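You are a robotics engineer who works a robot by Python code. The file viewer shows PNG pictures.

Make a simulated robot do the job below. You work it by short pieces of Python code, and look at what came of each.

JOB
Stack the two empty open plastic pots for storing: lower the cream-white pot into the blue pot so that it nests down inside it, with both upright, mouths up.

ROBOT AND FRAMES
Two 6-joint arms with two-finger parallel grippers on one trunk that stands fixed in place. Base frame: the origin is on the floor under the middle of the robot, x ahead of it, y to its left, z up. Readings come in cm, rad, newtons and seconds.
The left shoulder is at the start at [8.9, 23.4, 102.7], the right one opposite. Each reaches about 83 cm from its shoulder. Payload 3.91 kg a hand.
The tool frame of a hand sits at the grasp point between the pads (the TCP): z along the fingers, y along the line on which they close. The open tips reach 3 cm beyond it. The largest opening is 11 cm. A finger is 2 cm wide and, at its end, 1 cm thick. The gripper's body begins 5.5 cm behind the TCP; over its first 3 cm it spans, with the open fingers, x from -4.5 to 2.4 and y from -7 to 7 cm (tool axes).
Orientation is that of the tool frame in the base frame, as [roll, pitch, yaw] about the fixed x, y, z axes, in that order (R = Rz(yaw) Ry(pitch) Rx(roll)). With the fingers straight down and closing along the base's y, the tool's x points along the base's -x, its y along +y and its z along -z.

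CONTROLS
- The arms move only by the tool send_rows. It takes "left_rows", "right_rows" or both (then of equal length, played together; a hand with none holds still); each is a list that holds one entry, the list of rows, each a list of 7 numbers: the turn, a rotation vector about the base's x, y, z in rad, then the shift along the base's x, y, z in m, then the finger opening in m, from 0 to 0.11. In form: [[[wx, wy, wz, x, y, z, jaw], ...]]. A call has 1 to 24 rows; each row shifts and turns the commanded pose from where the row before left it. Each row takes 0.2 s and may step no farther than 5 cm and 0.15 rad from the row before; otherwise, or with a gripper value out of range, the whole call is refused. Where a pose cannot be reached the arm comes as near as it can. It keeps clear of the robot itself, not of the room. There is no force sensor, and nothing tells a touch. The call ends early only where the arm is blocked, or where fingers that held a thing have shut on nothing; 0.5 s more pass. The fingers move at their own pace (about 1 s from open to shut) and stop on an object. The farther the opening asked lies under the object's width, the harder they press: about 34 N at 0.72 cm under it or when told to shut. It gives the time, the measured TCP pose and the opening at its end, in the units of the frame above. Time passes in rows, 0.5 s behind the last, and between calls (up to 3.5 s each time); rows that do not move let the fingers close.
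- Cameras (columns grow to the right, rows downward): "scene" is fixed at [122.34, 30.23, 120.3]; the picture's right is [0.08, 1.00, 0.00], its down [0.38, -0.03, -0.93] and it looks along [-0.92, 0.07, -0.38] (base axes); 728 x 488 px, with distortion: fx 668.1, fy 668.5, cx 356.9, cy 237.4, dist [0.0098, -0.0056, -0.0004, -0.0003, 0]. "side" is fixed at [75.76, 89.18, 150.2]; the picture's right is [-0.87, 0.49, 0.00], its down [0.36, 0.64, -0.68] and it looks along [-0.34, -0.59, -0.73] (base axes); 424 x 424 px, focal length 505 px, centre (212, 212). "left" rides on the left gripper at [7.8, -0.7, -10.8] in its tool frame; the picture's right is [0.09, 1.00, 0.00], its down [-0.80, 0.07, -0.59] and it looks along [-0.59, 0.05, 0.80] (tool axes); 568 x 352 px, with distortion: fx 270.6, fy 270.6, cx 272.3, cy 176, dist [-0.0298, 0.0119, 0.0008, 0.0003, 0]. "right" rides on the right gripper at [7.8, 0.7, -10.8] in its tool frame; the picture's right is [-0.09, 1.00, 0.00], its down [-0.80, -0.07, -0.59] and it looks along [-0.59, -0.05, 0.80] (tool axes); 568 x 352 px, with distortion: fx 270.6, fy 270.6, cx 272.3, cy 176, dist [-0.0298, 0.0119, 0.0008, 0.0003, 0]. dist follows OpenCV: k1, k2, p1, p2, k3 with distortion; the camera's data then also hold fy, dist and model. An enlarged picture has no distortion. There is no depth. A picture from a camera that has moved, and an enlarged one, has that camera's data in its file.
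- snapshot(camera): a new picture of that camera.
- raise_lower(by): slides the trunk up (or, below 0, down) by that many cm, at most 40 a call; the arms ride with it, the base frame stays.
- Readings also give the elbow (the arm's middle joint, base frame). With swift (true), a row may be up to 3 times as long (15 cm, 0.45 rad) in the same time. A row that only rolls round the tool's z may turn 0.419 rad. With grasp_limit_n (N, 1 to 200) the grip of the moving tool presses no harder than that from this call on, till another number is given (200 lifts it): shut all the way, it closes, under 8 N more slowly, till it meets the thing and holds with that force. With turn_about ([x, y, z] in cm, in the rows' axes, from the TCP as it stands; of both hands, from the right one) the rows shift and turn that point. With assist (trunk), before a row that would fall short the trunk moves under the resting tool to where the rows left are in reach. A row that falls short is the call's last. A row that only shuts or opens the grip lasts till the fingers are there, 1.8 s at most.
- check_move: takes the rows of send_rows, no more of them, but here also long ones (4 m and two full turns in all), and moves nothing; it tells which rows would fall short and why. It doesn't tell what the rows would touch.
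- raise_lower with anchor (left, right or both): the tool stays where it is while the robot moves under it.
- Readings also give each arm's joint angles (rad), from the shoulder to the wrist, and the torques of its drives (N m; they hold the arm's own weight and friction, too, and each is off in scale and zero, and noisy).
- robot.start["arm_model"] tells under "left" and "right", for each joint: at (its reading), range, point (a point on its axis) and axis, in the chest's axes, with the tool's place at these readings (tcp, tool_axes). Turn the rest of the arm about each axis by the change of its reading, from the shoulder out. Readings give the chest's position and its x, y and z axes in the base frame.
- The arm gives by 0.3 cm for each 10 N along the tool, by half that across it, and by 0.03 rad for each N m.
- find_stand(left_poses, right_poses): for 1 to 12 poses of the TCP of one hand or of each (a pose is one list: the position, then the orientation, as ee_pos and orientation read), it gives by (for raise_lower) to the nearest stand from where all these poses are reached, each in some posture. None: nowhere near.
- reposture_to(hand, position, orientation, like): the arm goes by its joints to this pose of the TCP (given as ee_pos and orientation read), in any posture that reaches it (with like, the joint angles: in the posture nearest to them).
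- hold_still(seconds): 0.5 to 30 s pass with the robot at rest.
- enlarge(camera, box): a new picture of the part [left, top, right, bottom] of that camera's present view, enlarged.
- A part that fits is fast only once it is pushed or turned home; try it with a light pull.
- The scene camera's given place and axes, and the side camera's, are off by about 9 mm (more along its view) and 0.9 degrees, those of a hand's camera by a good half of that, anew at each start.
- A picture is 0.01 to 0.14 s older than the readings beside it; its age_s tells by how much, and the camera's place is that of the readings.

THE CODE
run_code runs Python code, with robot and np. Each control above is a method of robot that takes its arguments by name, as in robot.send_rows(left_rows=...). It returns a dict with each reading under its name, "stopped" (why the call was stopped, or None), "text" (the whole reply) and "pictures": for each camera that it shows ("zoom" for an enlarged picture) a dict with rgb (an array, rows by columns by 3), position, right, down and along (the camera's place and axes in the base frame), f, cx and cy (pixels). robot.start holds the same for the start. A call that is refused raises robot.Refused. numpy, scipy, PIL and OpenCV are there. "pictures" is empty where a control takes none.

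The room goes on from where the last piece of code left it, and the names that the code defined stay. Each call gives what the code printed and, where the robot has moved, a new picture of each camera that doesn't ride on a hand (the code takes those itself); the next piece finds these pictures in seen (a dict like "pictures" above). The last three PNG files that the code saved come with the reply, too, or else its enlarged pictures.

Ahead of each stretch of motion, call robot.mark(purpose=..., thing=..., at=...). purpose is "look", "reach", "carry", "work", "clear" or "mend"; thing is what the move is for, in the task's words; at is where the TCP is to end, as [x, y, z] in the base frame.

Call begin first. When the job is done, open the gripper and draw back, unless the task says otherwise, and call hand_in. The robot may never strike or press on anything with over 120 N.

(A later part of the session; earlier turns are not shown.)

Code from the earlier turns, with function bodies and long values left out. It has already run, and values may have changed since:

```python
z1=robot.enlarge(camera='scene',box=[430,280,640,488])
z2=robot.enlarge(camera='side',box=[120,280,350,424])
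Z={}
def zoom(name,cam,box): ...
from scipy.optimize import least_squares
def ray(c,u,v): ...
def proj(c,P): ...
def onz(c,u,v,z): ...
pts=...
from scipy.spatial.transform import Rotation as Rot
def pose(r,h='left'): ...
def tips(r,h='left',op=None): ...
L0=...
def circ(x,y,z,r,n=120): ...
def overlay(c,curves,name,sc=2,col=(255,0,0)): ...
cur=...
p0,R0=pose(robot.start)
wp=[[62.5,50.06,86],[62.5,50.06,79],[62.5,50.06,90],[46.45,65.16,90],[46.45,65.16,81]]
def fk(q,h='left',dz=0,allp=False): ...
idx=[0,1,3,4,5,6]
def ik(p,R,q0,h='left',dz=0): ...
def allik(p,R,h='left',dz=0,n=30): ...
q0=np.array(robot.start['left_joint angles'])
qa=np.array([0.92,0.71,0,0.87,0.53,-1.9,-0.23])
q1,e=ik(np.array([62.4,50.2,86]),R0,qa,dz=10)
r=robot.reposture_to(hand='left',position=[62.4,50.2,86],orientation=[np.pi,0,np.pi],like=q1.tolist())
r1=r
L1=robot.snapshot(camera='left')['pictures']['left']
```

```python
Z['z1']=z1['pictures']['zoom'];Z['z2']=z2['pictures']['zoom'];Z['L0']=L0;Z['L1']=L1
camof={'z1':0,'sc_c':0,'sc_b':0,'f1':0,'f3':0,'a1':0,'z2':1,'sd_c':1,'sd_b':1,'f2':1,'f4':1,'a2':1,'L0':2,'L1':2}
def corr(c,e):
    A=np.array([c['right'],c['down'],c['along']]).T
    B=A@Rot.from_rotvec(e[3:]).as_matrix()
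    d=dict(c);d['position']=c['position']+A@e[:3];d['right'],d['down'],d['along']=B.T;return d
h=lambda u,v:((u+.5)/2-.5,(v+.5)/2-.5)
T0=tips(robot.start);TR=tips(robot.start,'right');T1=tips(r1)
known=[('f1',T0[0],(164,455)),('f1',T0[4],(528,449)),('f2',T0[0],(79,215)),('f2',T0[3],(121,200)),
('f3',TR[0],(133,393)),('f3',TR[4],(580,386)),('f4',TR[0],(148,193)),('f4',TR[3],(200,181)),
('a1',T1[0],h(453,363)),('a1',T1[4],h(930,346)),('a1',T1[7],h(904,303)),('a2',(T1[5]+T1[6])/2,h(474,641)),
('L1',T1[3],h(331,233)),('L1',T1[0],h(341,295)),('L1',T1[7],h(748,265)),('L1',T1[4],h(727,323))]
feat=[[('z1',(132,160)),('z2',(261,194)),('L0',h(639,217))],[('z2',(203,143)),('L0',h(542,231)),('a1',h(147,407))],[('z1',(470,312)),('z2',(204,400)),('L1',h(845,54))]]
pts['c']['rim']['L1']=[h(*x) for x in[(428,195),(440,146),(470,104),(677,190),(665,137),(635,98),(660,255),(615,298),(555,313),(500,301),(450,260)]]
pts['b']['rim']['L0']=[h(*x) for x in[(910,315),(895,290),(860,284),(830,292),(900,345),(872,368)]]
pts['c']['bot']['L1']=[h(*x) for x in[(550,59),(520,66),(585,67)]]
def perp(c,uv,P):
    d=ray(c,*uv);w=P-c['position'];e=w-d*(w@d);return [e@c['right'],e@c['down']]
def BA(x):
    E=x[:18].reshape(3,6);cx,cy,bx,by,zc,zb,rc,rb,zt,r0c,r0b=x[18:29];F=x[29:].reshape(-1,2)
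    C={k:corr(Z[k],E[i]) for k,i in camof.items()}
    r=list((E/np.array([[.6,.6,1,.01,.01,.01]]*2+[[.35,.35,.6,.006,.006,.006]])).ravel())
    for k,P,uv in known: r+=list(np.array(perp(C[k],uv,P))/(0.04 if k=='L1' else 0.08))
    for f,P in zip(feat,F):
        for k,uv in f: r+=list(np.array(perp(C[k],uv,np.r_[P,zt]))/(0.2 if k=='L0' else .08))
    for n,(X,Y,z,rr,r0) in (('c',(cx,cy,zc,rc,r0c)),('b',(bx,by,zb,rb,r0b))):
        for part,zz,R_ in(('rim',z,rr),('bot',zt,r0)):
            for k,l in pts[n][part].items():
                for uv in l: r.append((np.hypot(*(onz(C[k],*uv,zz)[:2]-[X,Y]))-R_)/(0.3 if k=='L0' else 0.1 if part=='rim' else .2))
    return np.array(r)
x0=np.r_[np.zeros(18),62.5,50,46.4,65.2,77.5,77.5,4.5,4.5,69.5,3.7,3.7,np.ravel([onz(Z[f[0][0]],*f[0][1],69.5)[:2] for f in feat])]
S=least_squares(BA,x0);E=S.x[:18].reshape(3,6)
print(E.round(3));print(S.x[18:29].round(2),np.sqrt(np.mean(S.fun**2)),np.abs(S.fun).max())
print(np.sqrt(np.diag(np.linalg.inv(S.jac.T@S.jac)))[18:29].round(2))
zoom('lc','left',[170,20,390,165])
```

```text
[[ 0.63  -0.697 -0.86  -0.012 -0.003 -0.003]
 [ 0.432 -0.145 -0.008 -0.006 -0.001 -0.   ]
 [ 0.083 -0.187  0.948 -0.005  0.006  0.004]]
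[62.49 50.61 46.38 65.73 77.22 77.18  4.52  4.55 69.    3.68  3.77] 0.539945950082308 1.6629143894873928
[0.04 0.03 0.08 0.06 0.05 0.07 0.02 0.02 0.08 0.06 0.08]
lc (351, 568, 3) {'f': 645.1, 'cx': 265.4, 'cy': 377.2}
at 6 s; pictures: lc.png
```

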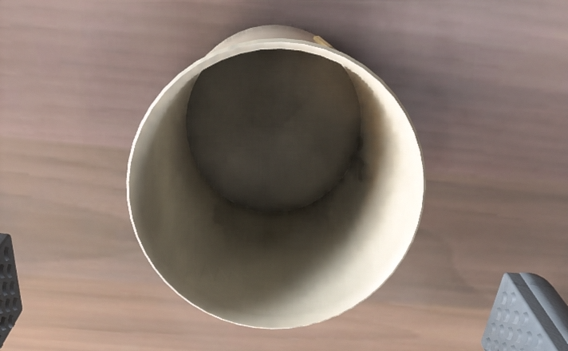

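```python
def ease(n):
    t=np.linspace(0,1,n+1);return 3*t**2-2*t**3
def rows_from(P,jaw):
    P=np.array(P);D=np.diff(P,axis=0)/100
    J=np.broadcast_to(jaw,len(D))
    return [[0,0,0,*map(float,d),float(j)] for d,j in zip(D,J)]
p,_=pose(r1);g=np.array([62.49,50.61,78.9])
n=6;s_=ease(n);sxy=np.r_[ease(3),np.ones(n-3)]
P=np.c_[p[0]+(g[0]-p[0])*sxy,p[1]+(g[1]-p[1])*sxy,p[2]+(g[2]-p[2])*s_]
robot.mark(purpose='reach',thing='cream-white pot',at=g.tolist())
r=robot.send_rows(left_rows=[rows_from(P,0.11)+[[0,0,0,0,0,0,0.0]]],grasp_limit_n=6);print(r['text']);r2=r
L2=robot.snapshot(camera='left')['pictures']['left']
cc=[circ(62.49,50.61,77.22,4.52,50),circ(46.38,65.73,77.2,4.54,50)]
overlay(corr(L2,E[2]),cc+[tips(r)],'ov.png')
zoom('a1','scene',[410,330,620,470]);zoom('a2','side',[114,290,214,390])
for i,k in enumerate(('a1','a2')): overlay(corr(Z[k],E[i]),cc+[tips(r)],k+'.png')
```

```text
t: 12.3
left_ee_pos: [62.68, 50.95, 80.13]
left_orientation: [3.111, 0.016, -3.139]
left_opening: 4.68
left_joint angles: [0.834, 0.656, 0.0, 0.77, 0.485, -1.686, -0.262]
left_joint torques: [9.46, 0.79, -0.33, -0.77, 1.95, -0.68, -0.06]
left_elbow: [34.35, 41.74, 96.81]
right_ee_pos: [58.89, 11.13, 119.51]
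right_orientation: [-3.141, 0.0, 3.141]
right_opening: 10.99
right_joint angles: [2.077, -0.185, 0.0, 0.124, 0.485, -2.007, 0.639]
right_joint torques: [17.34, 7.09, -0.57, 3.25, -0.24, 0.29, 0.08]
right_elbow: [36.32, -4.4, 127.79]
left joints allow a turn about the tool's z of: [2.618, -3.142]
trunk travel left (down, up): [-62.0, 32.0]
chest position: [0.08, 0.1, 112.53]
chest axes: [[1.0, 0.0001, -0.0022], [-0.0001, 1.0, -0.0011], [0.0022, 0.0011, 1.0]]
a1 (485, 728, 3) {'f': 2319.1, 'cx': -184.3, 'cy': -321.2}
a2 (424, 424, 3) {'f': 2139.6, 'cx': 415.5, 'cy': -330.7}
at 13 s; pictures: scene, side, ov.png, a1.png, a2.png
```

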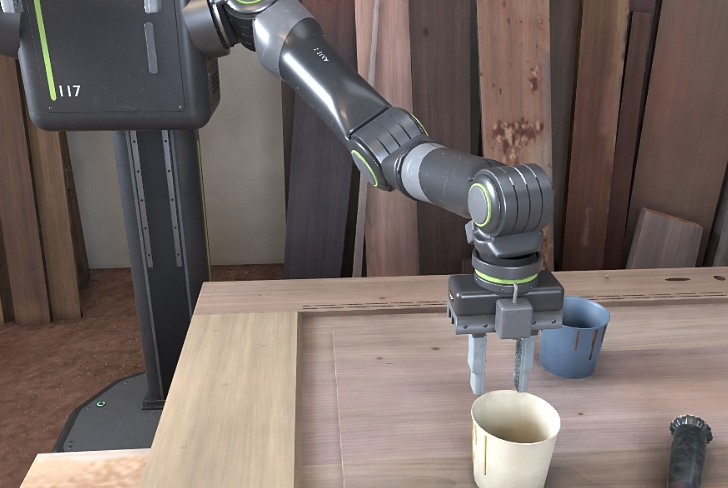

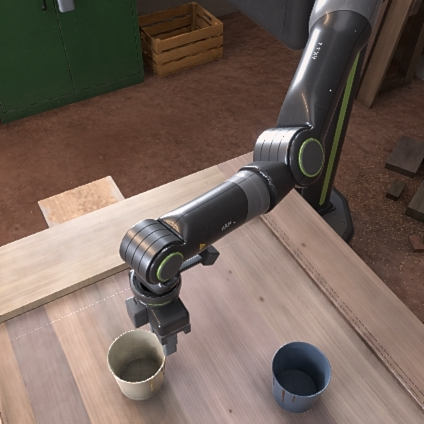

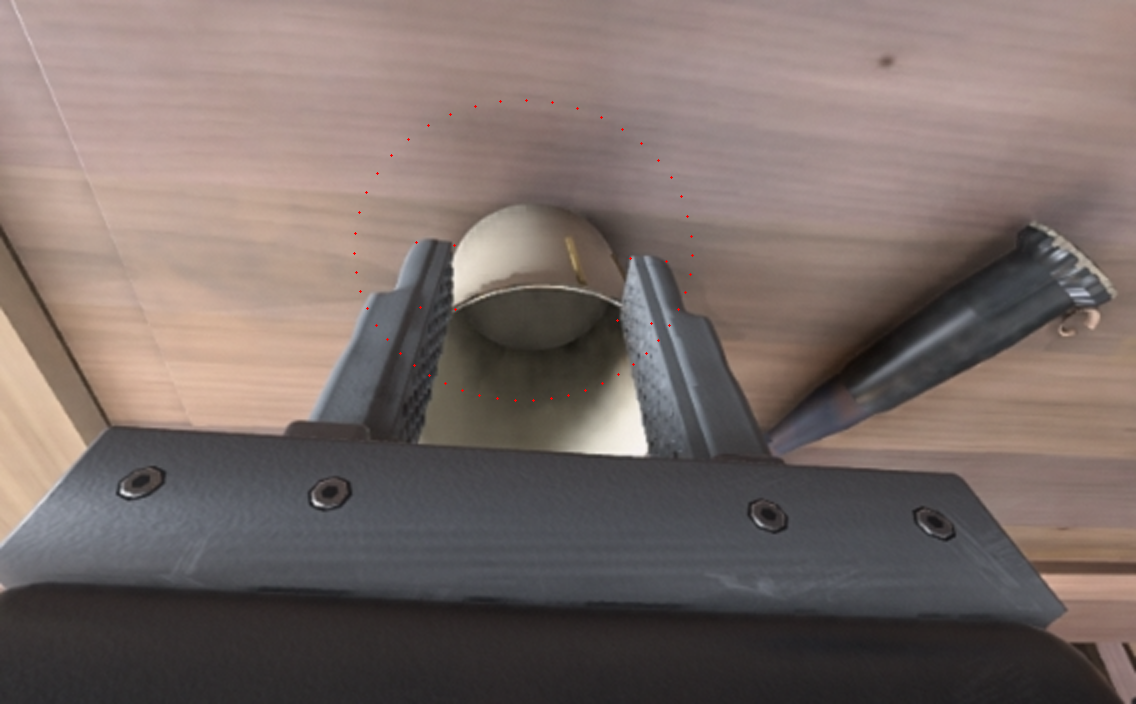

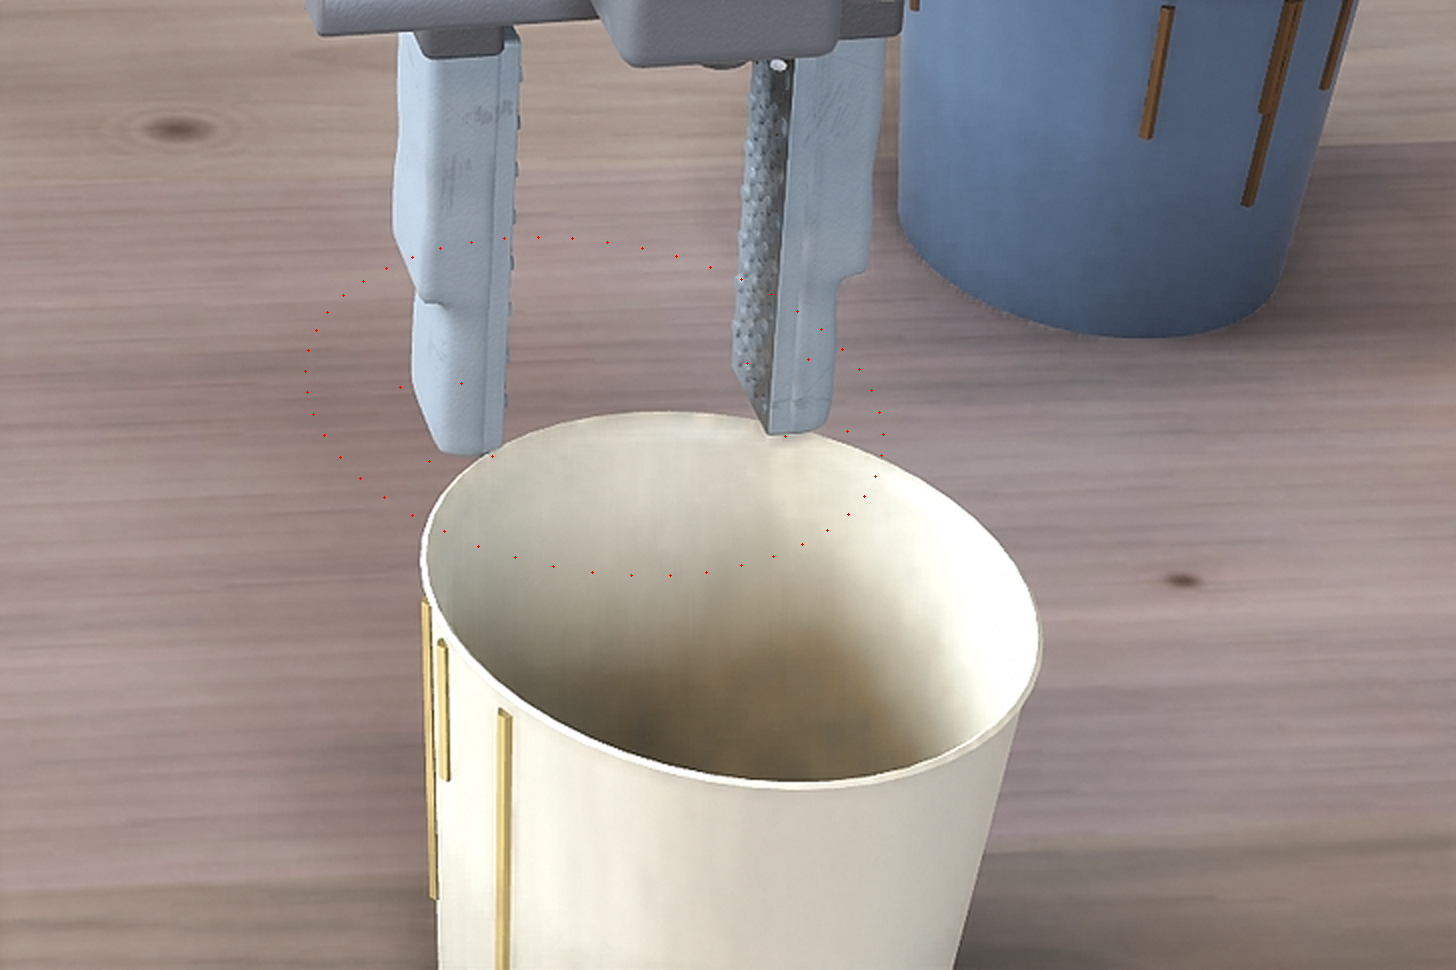

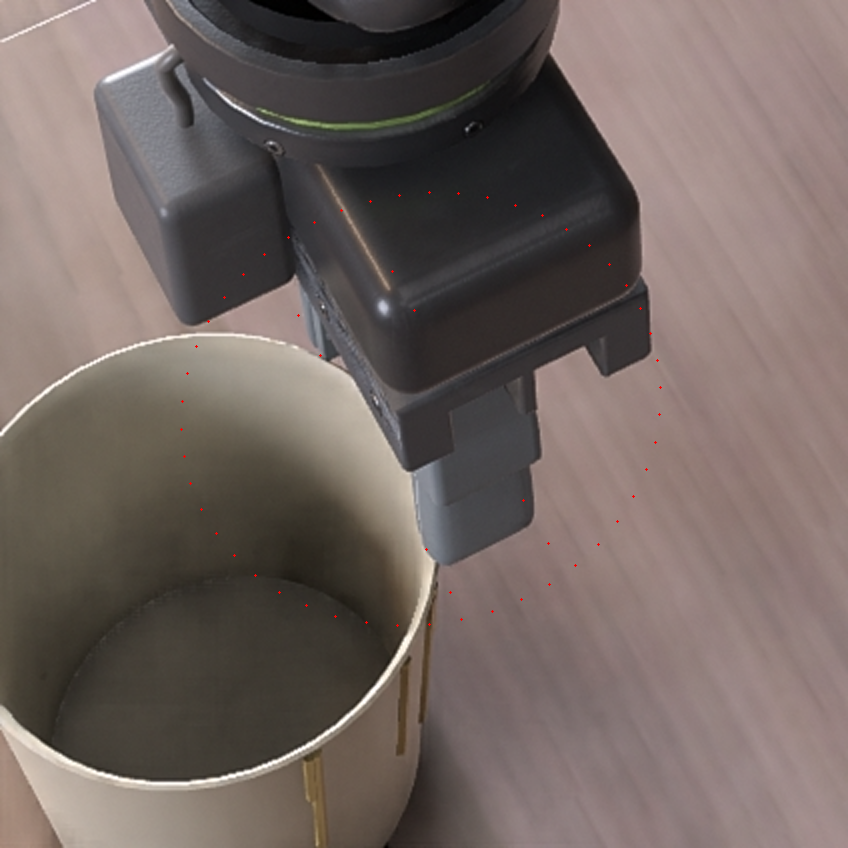

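```python
print(P, r2['stopped'])
def wrench(ra,rb):
    q=np.array(rb['left_joint angles']);p,R=fk(q,dz=10);J=[]
    for i in idx:
        d=q.copy();d[i]+=1e-4;a,b=fk(d,dz=10)
        J.append(np.r_[(a-p)/100,Rot.from_matrix(b@R.T).as_rotvec()]/1e-4)
    dt=(np.array(rb['left_joint torques'])-np.array(ra['left_joint torques']))[idx]
    return -np.linalg.solve(np.array(J),dt)
print(wrench(r1,r2).round(2))
zoom('b1','scene',[440,365,610,486]);zoom('b2','side',[100,315,190,405]);zoom('b3','left',[170,80,390,230])
print(robot.snapshot(camera='left')['text'])
```

```text
[[62.33       50.19       85.98      ]
 [62.37148148 50.29888889 85.45555556]
 [62.44851852 50.50111111 84.14444444]
 [62.49       50.61       82.44      ]
 [62.49       50.61       80.73555556]
 [62.49       50.61       79.42444444]
 [62.49       50.61       78.9       ]] None
[35.54 20.49 21.03 -1.85  6.76  0.14]
b1 (485, 728, 3) {'f': 2684.4, 'cx': -310.8, 'cy': -512.2}
b2 (424, 424, 3) {'f': 2377.3, 'cx': 527.6, 'cy': -485.2}
b3 (351, 568, 3) {'f': 628.2, 'cx': 265.8, 'cy': 224.9}
taken
at 14 s; pictures: b1.png, b2.png, b3.png
```

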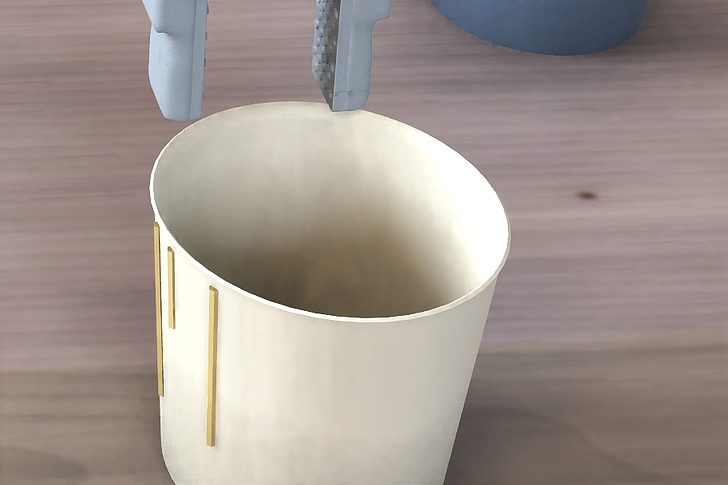

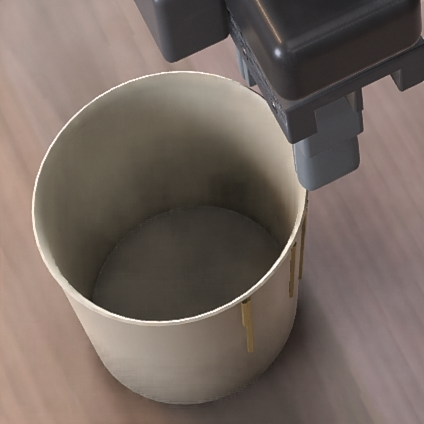

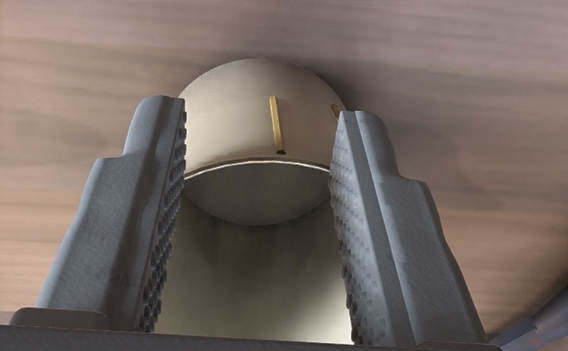

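```python
for c in (L1,L2,Z['b3']): print(c['position'],c['right'],c['along'])
sn=robot.snapshot(camera='left');print({k:v for k,v in sn.items() if k!='pictures'})
c=sn['pictures']['left'];print(c['position'],c['right'],c['along'])
zoom('b1','scene',[450,355,570,435]);zoom('b2','side',[130,310,200,380]);zoom('b3','left',[200,100,340,190])
```

```text
[54.68 49.49 96.9 ] [-0.0896  0.996  -0.0049] [ 0.592   0.0493 -0.8044]
[54.73 49.81 90.96] [-0.0933  0.9952  0.0322] [ 0.6027  0.0823 -0.7937]
[54.63 49.78 90.89] [-0.0869  0.9959  0.0216] [ 0.606   0.0701 -0.7924]
{'stopped': None, 'text': 'taken', 'taken': ''}
[54.63 49.78 90.89] [-0.0869  0.9959  0.0216] [ 0.606   0.0701 -0.7924]
b1 (485, 728, 3) {'f': 4056.0, 'cx': -565.1, 'cy': -713.2}
b2 (424, 424, 3) {'f': 3056.5, 'cx': 496.7, 'cy': -593.6}
b3 (351, 568, 3) {'f': 1050.6, 'cx': 293.0, 'cy': 296.6}
at 14 s; pictures: b1.png, b2.png, b3.png
```

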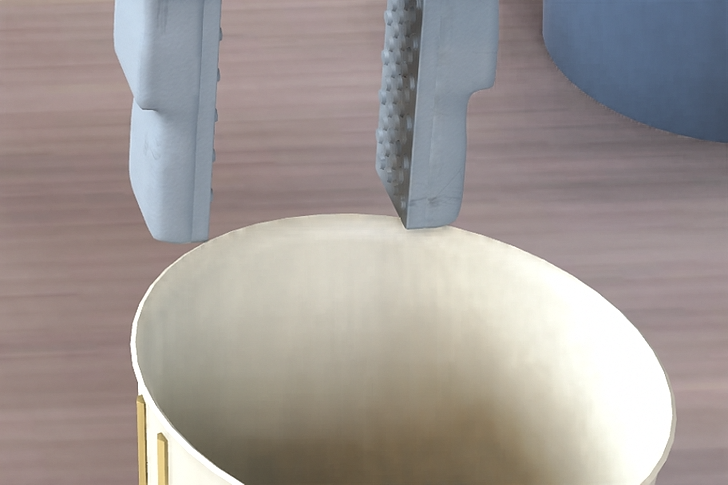

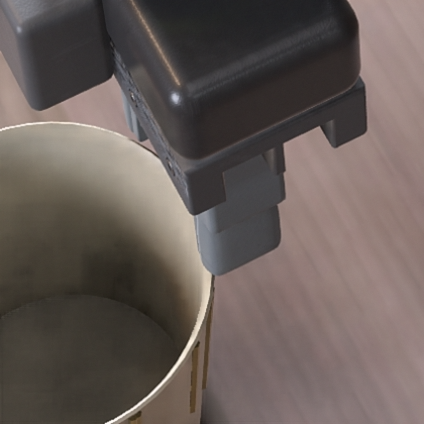

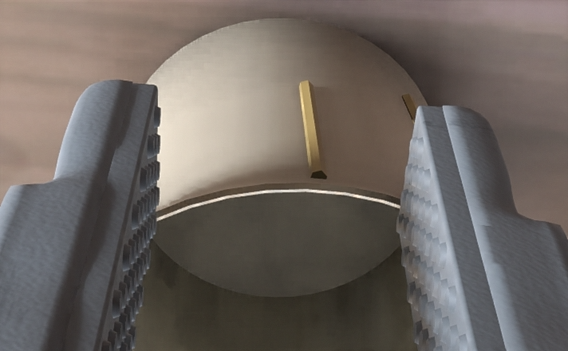

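```python
cb=dict(Z['b1']);cb.update(f=2684.4,cx=-310.8,cy=-512.2);cb=corr(cb,E[0])
l=[(150,190),(175,135),(230,108),(290,101),(400,122),(480,175),(511,235),(490,285),(430,314),(360,322),(280,310),(200,272)]
t=least_squares(lambda p:[np.hypot(*(onz(cb,u,v,77.22)[:2]-p[:2]))-p[2] for u,v in l],[67,51,4.5]).x;print(t)
dx,dy=t[0]-62.49,t[1]-50.61
dz=np.array([0,0.5,1.3,2.4,3.7,4.9,5.7,6.0,6.0,6.0]);sx=np.r_[0,0,0,0,ease(5)]
P=np.c_[dx*sx,dy*sx,dz]
robot.mark(purpose='mend',thing='cream-white pot',at=[float(t[0]),float(t[1]),84.9])
r=robot.send_rows(left_rows=[rows_from(P,[0.038]*4+[0.11]*5)],grasp_limit_n=10);print(r['text']);r3=r
L3=robot.snapshot(camera='left')['pictures']['left']
cc=[circ(t[0],t[1],77.22,4.52,50),circ(46.38,65.73,77.2,4.54,50)]
overlay(corr(L3,E[2]),cc+[tips(r)],'ov.png')
zoom('a1','scene',[410,346,620,486]);zoom('a2','side',[90,310,190,410])
for i,k in enumerate(('a1','a2')): overlay(corr(Z[k],E[i]),cc+[tips(r)],k+'.png')
```

```text
[67.62002461 51.41595028  4.51536973]
t: 16.4
left_ee_pos: [67.17, 51.45, 85.01]
left_orientation: [-3.14, -0.003, -3.141]
left_opening: 10.98
left_joint angles: [1.229, 0.649, 0.0, 0.145, 0.361, -1.496, -0.429]
left_joint torques: [27.32, 8.36, -0.44, 3.69, -0.09, -0.07, -0.02]
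left_elbow: [40.73, 38.65, 108.57]
left hand out of reach, approached as far as the arm can: row 8 (row 8: the arm is stretched; short by 0.3 cm and 0.0 rad)
right_ee_pos: [59.2, 11.51, 119.62]
right_orientation: [-3.139, -0.004, 3.141]
right_opening: 10.99
right_joint angles: [2.08, -0.185, 0.0, 0.124, 0.485, -2.009, 0.639]
right_joint torques: [16.97, 7.27, -0.64, 3.3, -0.22, 0.3, 0.06]
right_elbow: [36.6, -4.23, 128.1]
left joints allow a turn about the tool's z of: [2.443, -3.316]
trunk travel left (down, up): [-62.0, 32.0]
chest position: [0.7, 0.3, 112.55]
chest axes: [[1.0, 0.0, -0.0055], [0.0, 1.0, -0.0025], [0.0055, 0.0025, 1.0]]
a1 (485, 728, 3) {'f': 2319.1, 'cx': -184.3, 'cy': -376.6}
a2 (424, 424, 3) {'f': 2139.6, 'cx': 517.3, 'cy': -415.5}
at 16 s; pictures: scene, side, ov.png, a1.png, a2.png
```

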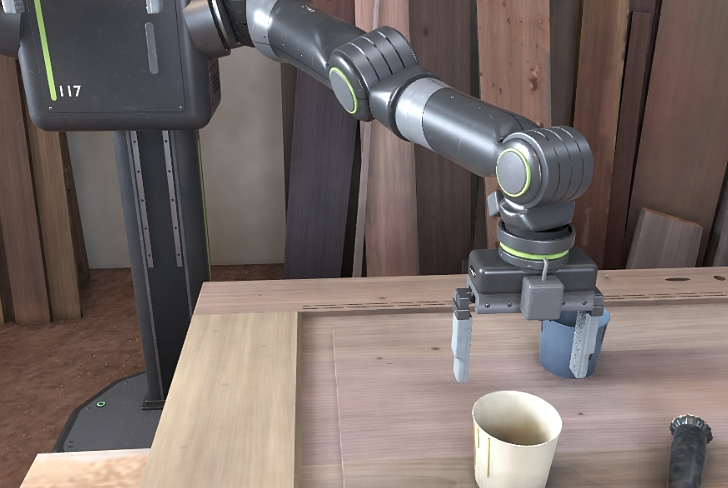

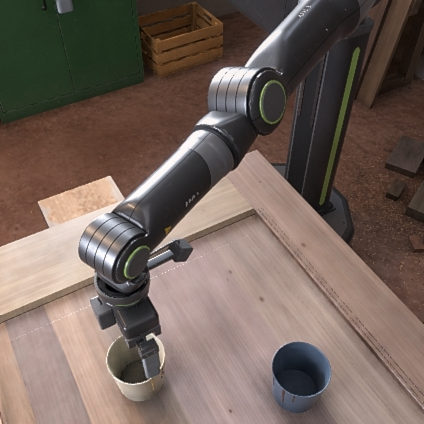

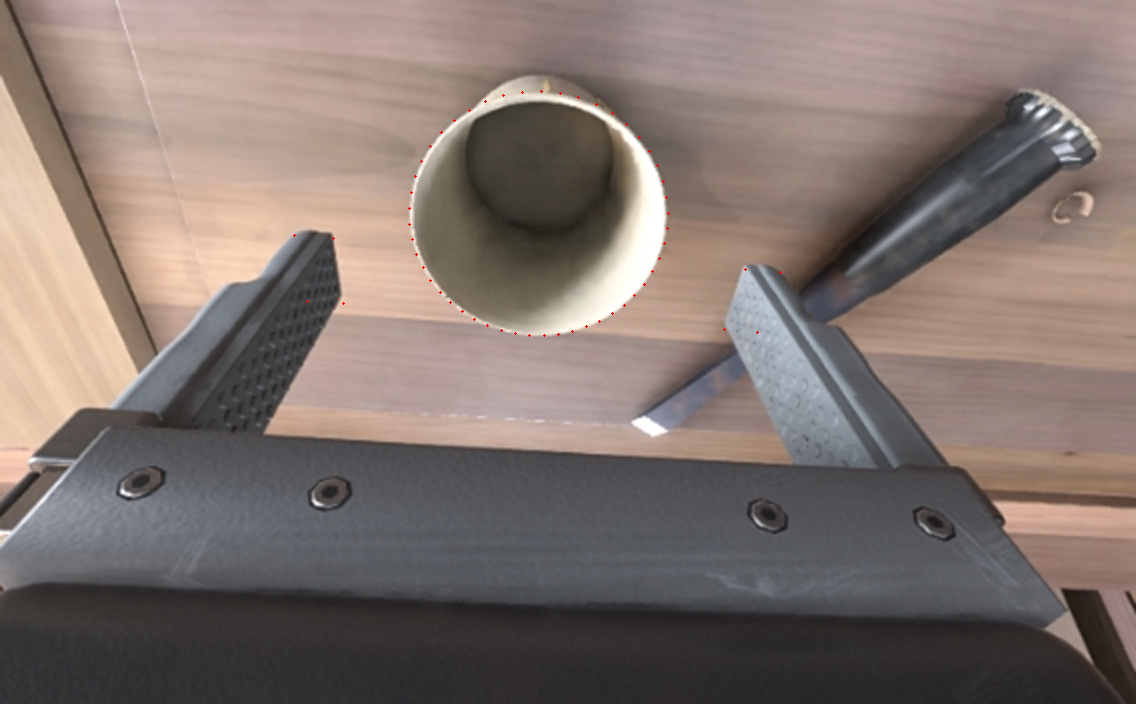

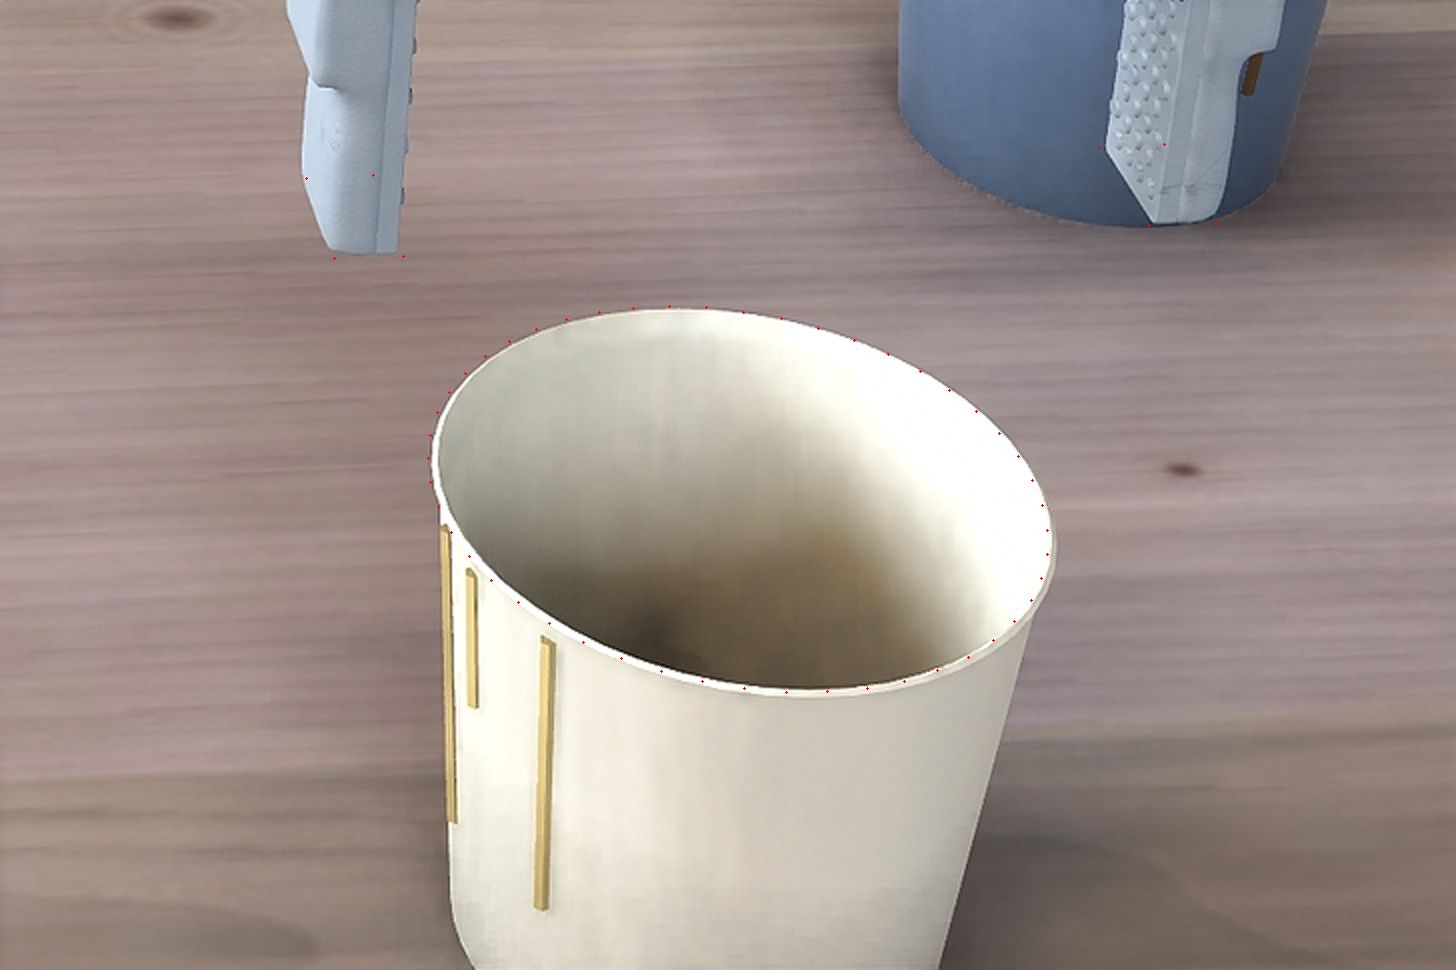

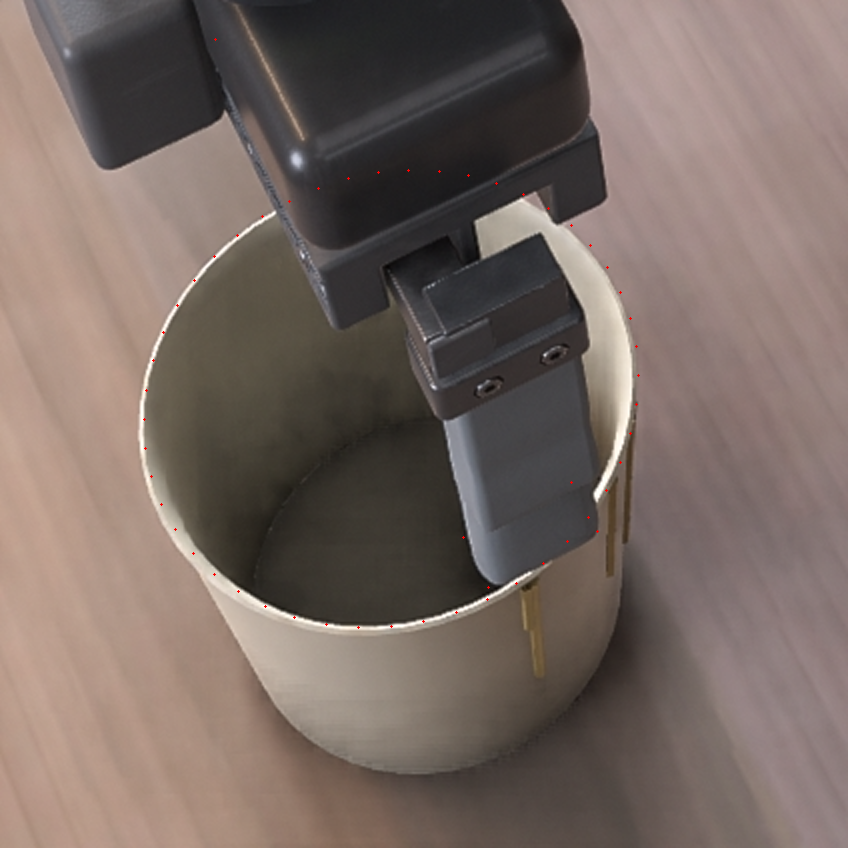

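```python
th=0.2
p,_=pose(r3);p=p+[0.1,0.05,-0.05]
g=np.array([67.68-1.7*np.sin(th),51.47,77.22+1.7*np.cos(th)])
n=9;s_=ease(n);sxy=np.r_[ease(5),np.ones(n-5)]
P=np.c_[p[0]+(g[0]-p[0])*s_,p[1]+(g[1]-p[1])*sxy,p[2]+(g[2]-p[2])*s_]
rows=rows_from(P,0.11)
for row,d in zip(rows,np.diff(sxy)): row[1]=float(-th*d)
ck=robot.check_move(left_rows=[rows]);print(ck['text'])
if 'fall short' not in ck['text'] or 'no row' in ck['text']:
    robot.mark(purpose='reach',thing='cream-white pot',at=g.tolist())
    r=robot.send_rows(left_rows=[rows]);print(r['text']);r4=r
    L4=robot.snapshot(camera='left')['pictures']['left']
    cc=[circ(67.68,51.47,77.22,4.52,50),circ(46.38,65.73,77.2,4.54,50)]
    overlay(corr(L4,E[2]),cc+[tips(r)],'ov.png')
    zoom('a1','scene',[410,346,620,486]);zoom('a2','side',[90,310,190,410])
    for i,k in enumerate(('a1','a2')): overlay(corr(Z[k],E[i]),cc+[tips(r)],k+'.png')
```

```text
every row is in reach
t: 18.5
left_ee_pos: [66.87, 51.31, 79.0]
left_orientation: [-3.137, 0.196, 3.14]
left_opening: 10.98
left_joint angles: [0.873, 0.651, 0.0, 0.644, 0.555, -1.445, -0.316]
left_joint torques: [24.42, 10.56, -0.44, 3.76, -0.11, 0.27, -0.01]
left_elbow: [35.56, 41.46, 98.17]
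right_ee_pos: [59.19, 11.5, 119.61]
right_orientation: [-3.139, -0.002, 3.141]
right_opening: 10.99
right_joint angles: [2.08, -0.183, 0.0, 0.124, 0.485, -2.009, 0.639]
right_joint torques: [17.51, 6.5, -0.6, 3.32, -0.25, 0.29, 0.08]
right_elbow: [36.6, -4.23, 128.1]
left joints allow a turn about the tool's z of: [2.618, -3.316]
trunk travel left (down, up): [-62.0, 32.0]
chest position: [0.66, 0.31, 112.52]
chest axes: [[1.0, 0.0, -0.0052], [0.0, 1.0, -0.0027], [0.0052, 0.0027, 1.0]]
a1 (485, 728, 3) {'f': 2319.1, 'cx': -184.3, 'cy': -376.6}
a2 (424, 424, 3) {'f': 2139.6, 'cx': 517.3, 'cy': -415.5}
at 18 s; pictures: scene, side, ov.png, a1.png, a2.png
```

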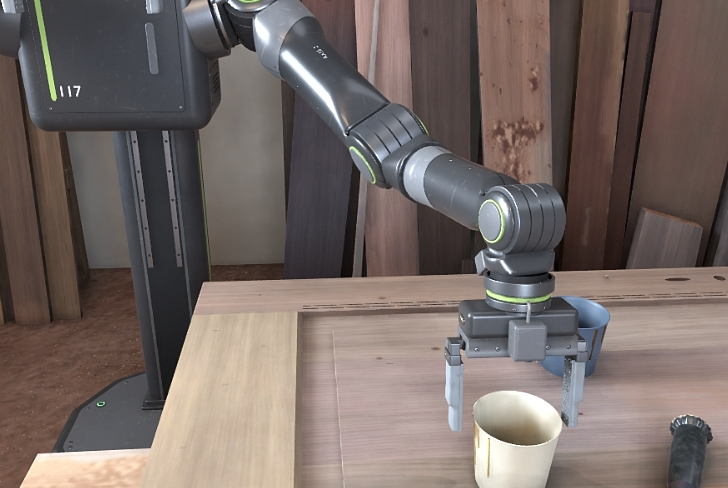

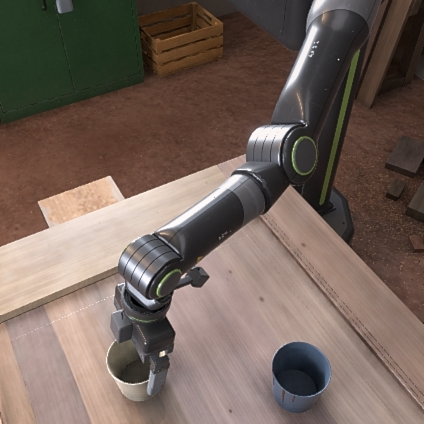

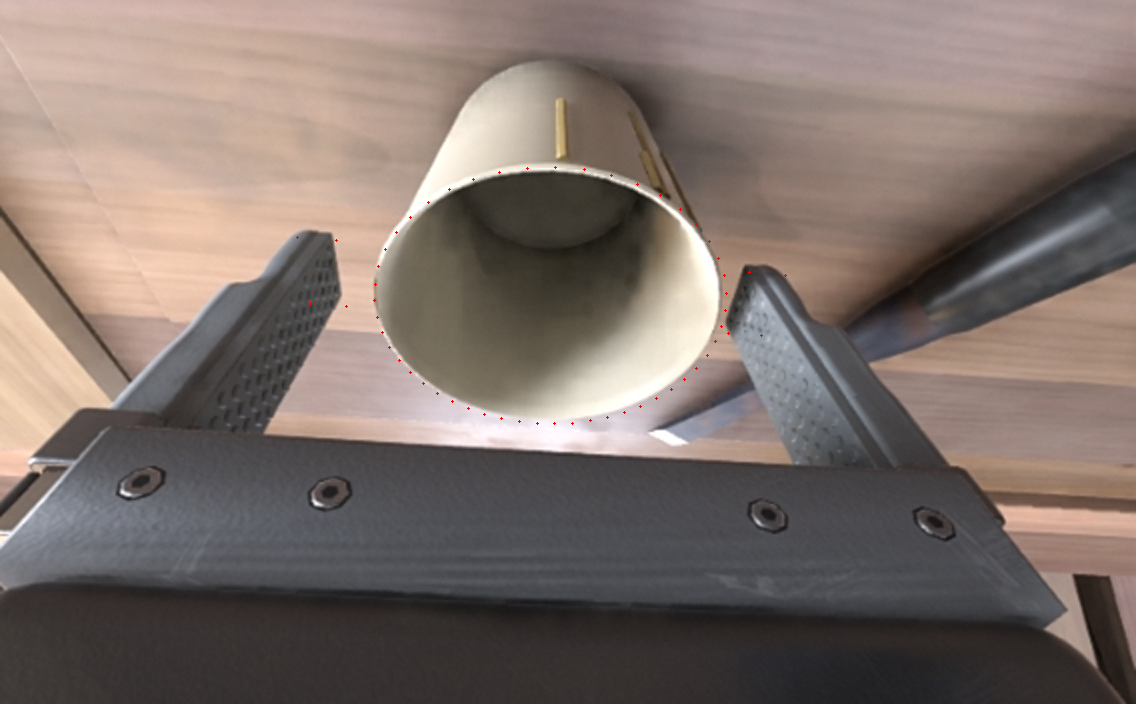

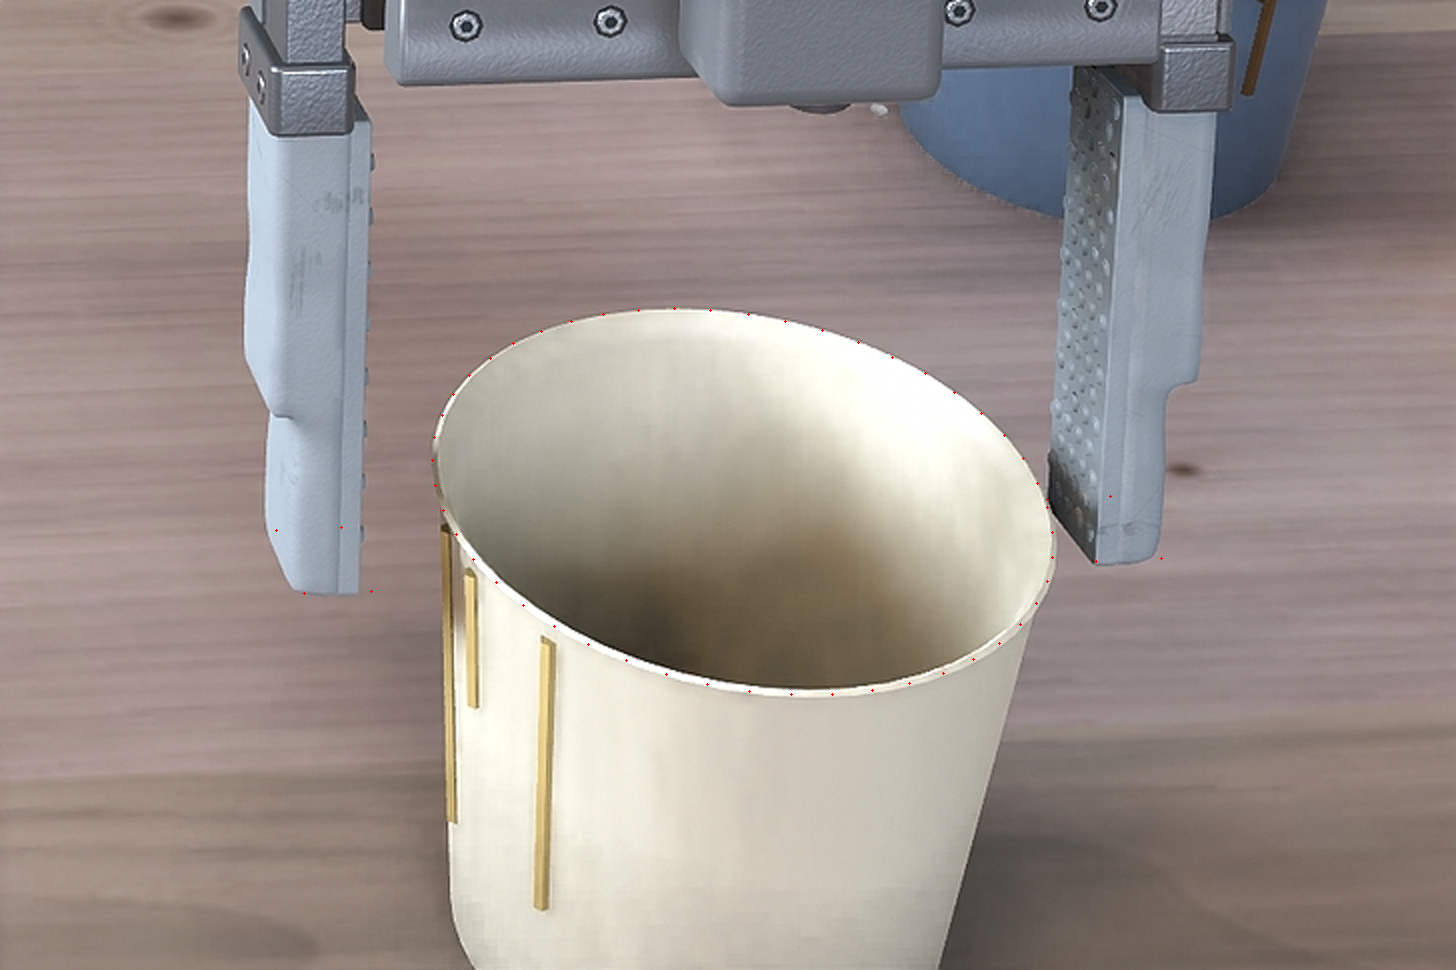

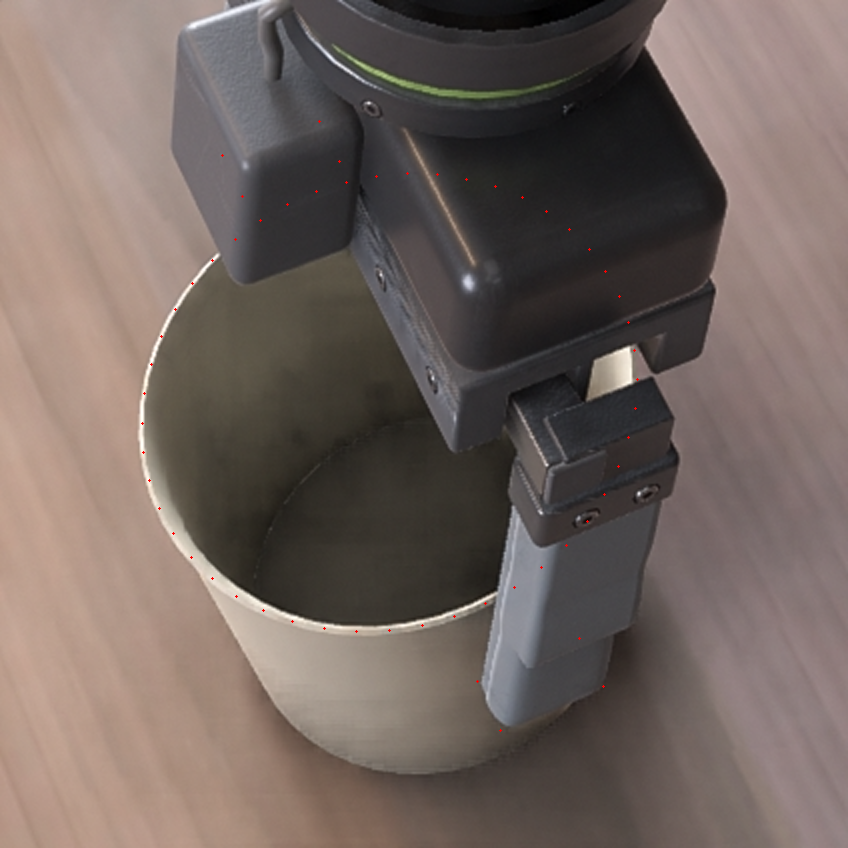

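```python
robot.mark(purpose='reach',thing='cream-white pot',at=g.tolist())
r=robot.send_rows(left_rows=[[[0,0,0,0.003,0.0014,-0.001,0.10],[0,0,0,0.0016,0.0006,-0.0005,0.096],[0,0,0,0,0,0,0.084]]],grasp_limit_n=10);print(r['text']);r5=r
L5=robot.snapshot(camera='left')['pictures']['left']
overlay(corr(L5,E[2]),cc+[tips(r)],'ov.png')
zoom('a1','scene',[410,346,620,486]);zoom('a2','side',[90,310,190,410])
for i,k in enumerate(('a1','a2')): overlay(corr(Z[k],E[i]),cc+[tips(r)],k+'.png')
```

```text
t: 21.0
left_ee_pos: [67.39, 51.36, 78.83]
left_orientation: [-3.141, 0.2, -3.14]
left_opening: 8.95
left_joint angles: [0.899, 0.646, 0.0, 0.588, 0.543, -1.414, -0.33]
left_joint torques: [25.54, 11.55, -0.43, 3.86, 0.07, 0.26, -0.04]
left_elbow: [35.8, 41.13, 98.35]
right_ee_pos: [59.2, 11.5, 119.6]
right_orientation: [-3.139, -0.002, 3.141]
right_opening: 10.99
right_joint angles: [2.08, -0.183, 0.0, 0.124, 0.485, -2.009, 0.639]
right_joint torques: [17.46, 6.9, -0.61, 3.29, -0.24, 0.29, 0.07]
right_elbow: [36.6, -4.23, 128.1]
left joints allow a turn about the tool's z of: [2.618, -3.316]
trunk travel left (down, up): [-62.0, 32.0]
chest position: [0.68, 0.31, 112.51]
chest axes: [[1.0, 0.0, -0.0053], [0.0, 1.0, -0.0027], [0.0053, 0.0027, 1.0]]
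a1 (485, 728, 3) {'f': 2319.1, 'cx': -184.3, 'cy': -376.6}
a2 (424, 424, 3) {'f': 2139.6, 'cx': 517.3, 'cy': -415.5}
at 21 s; pictures: scene, side, ov.png, a1.png, a2.png
```

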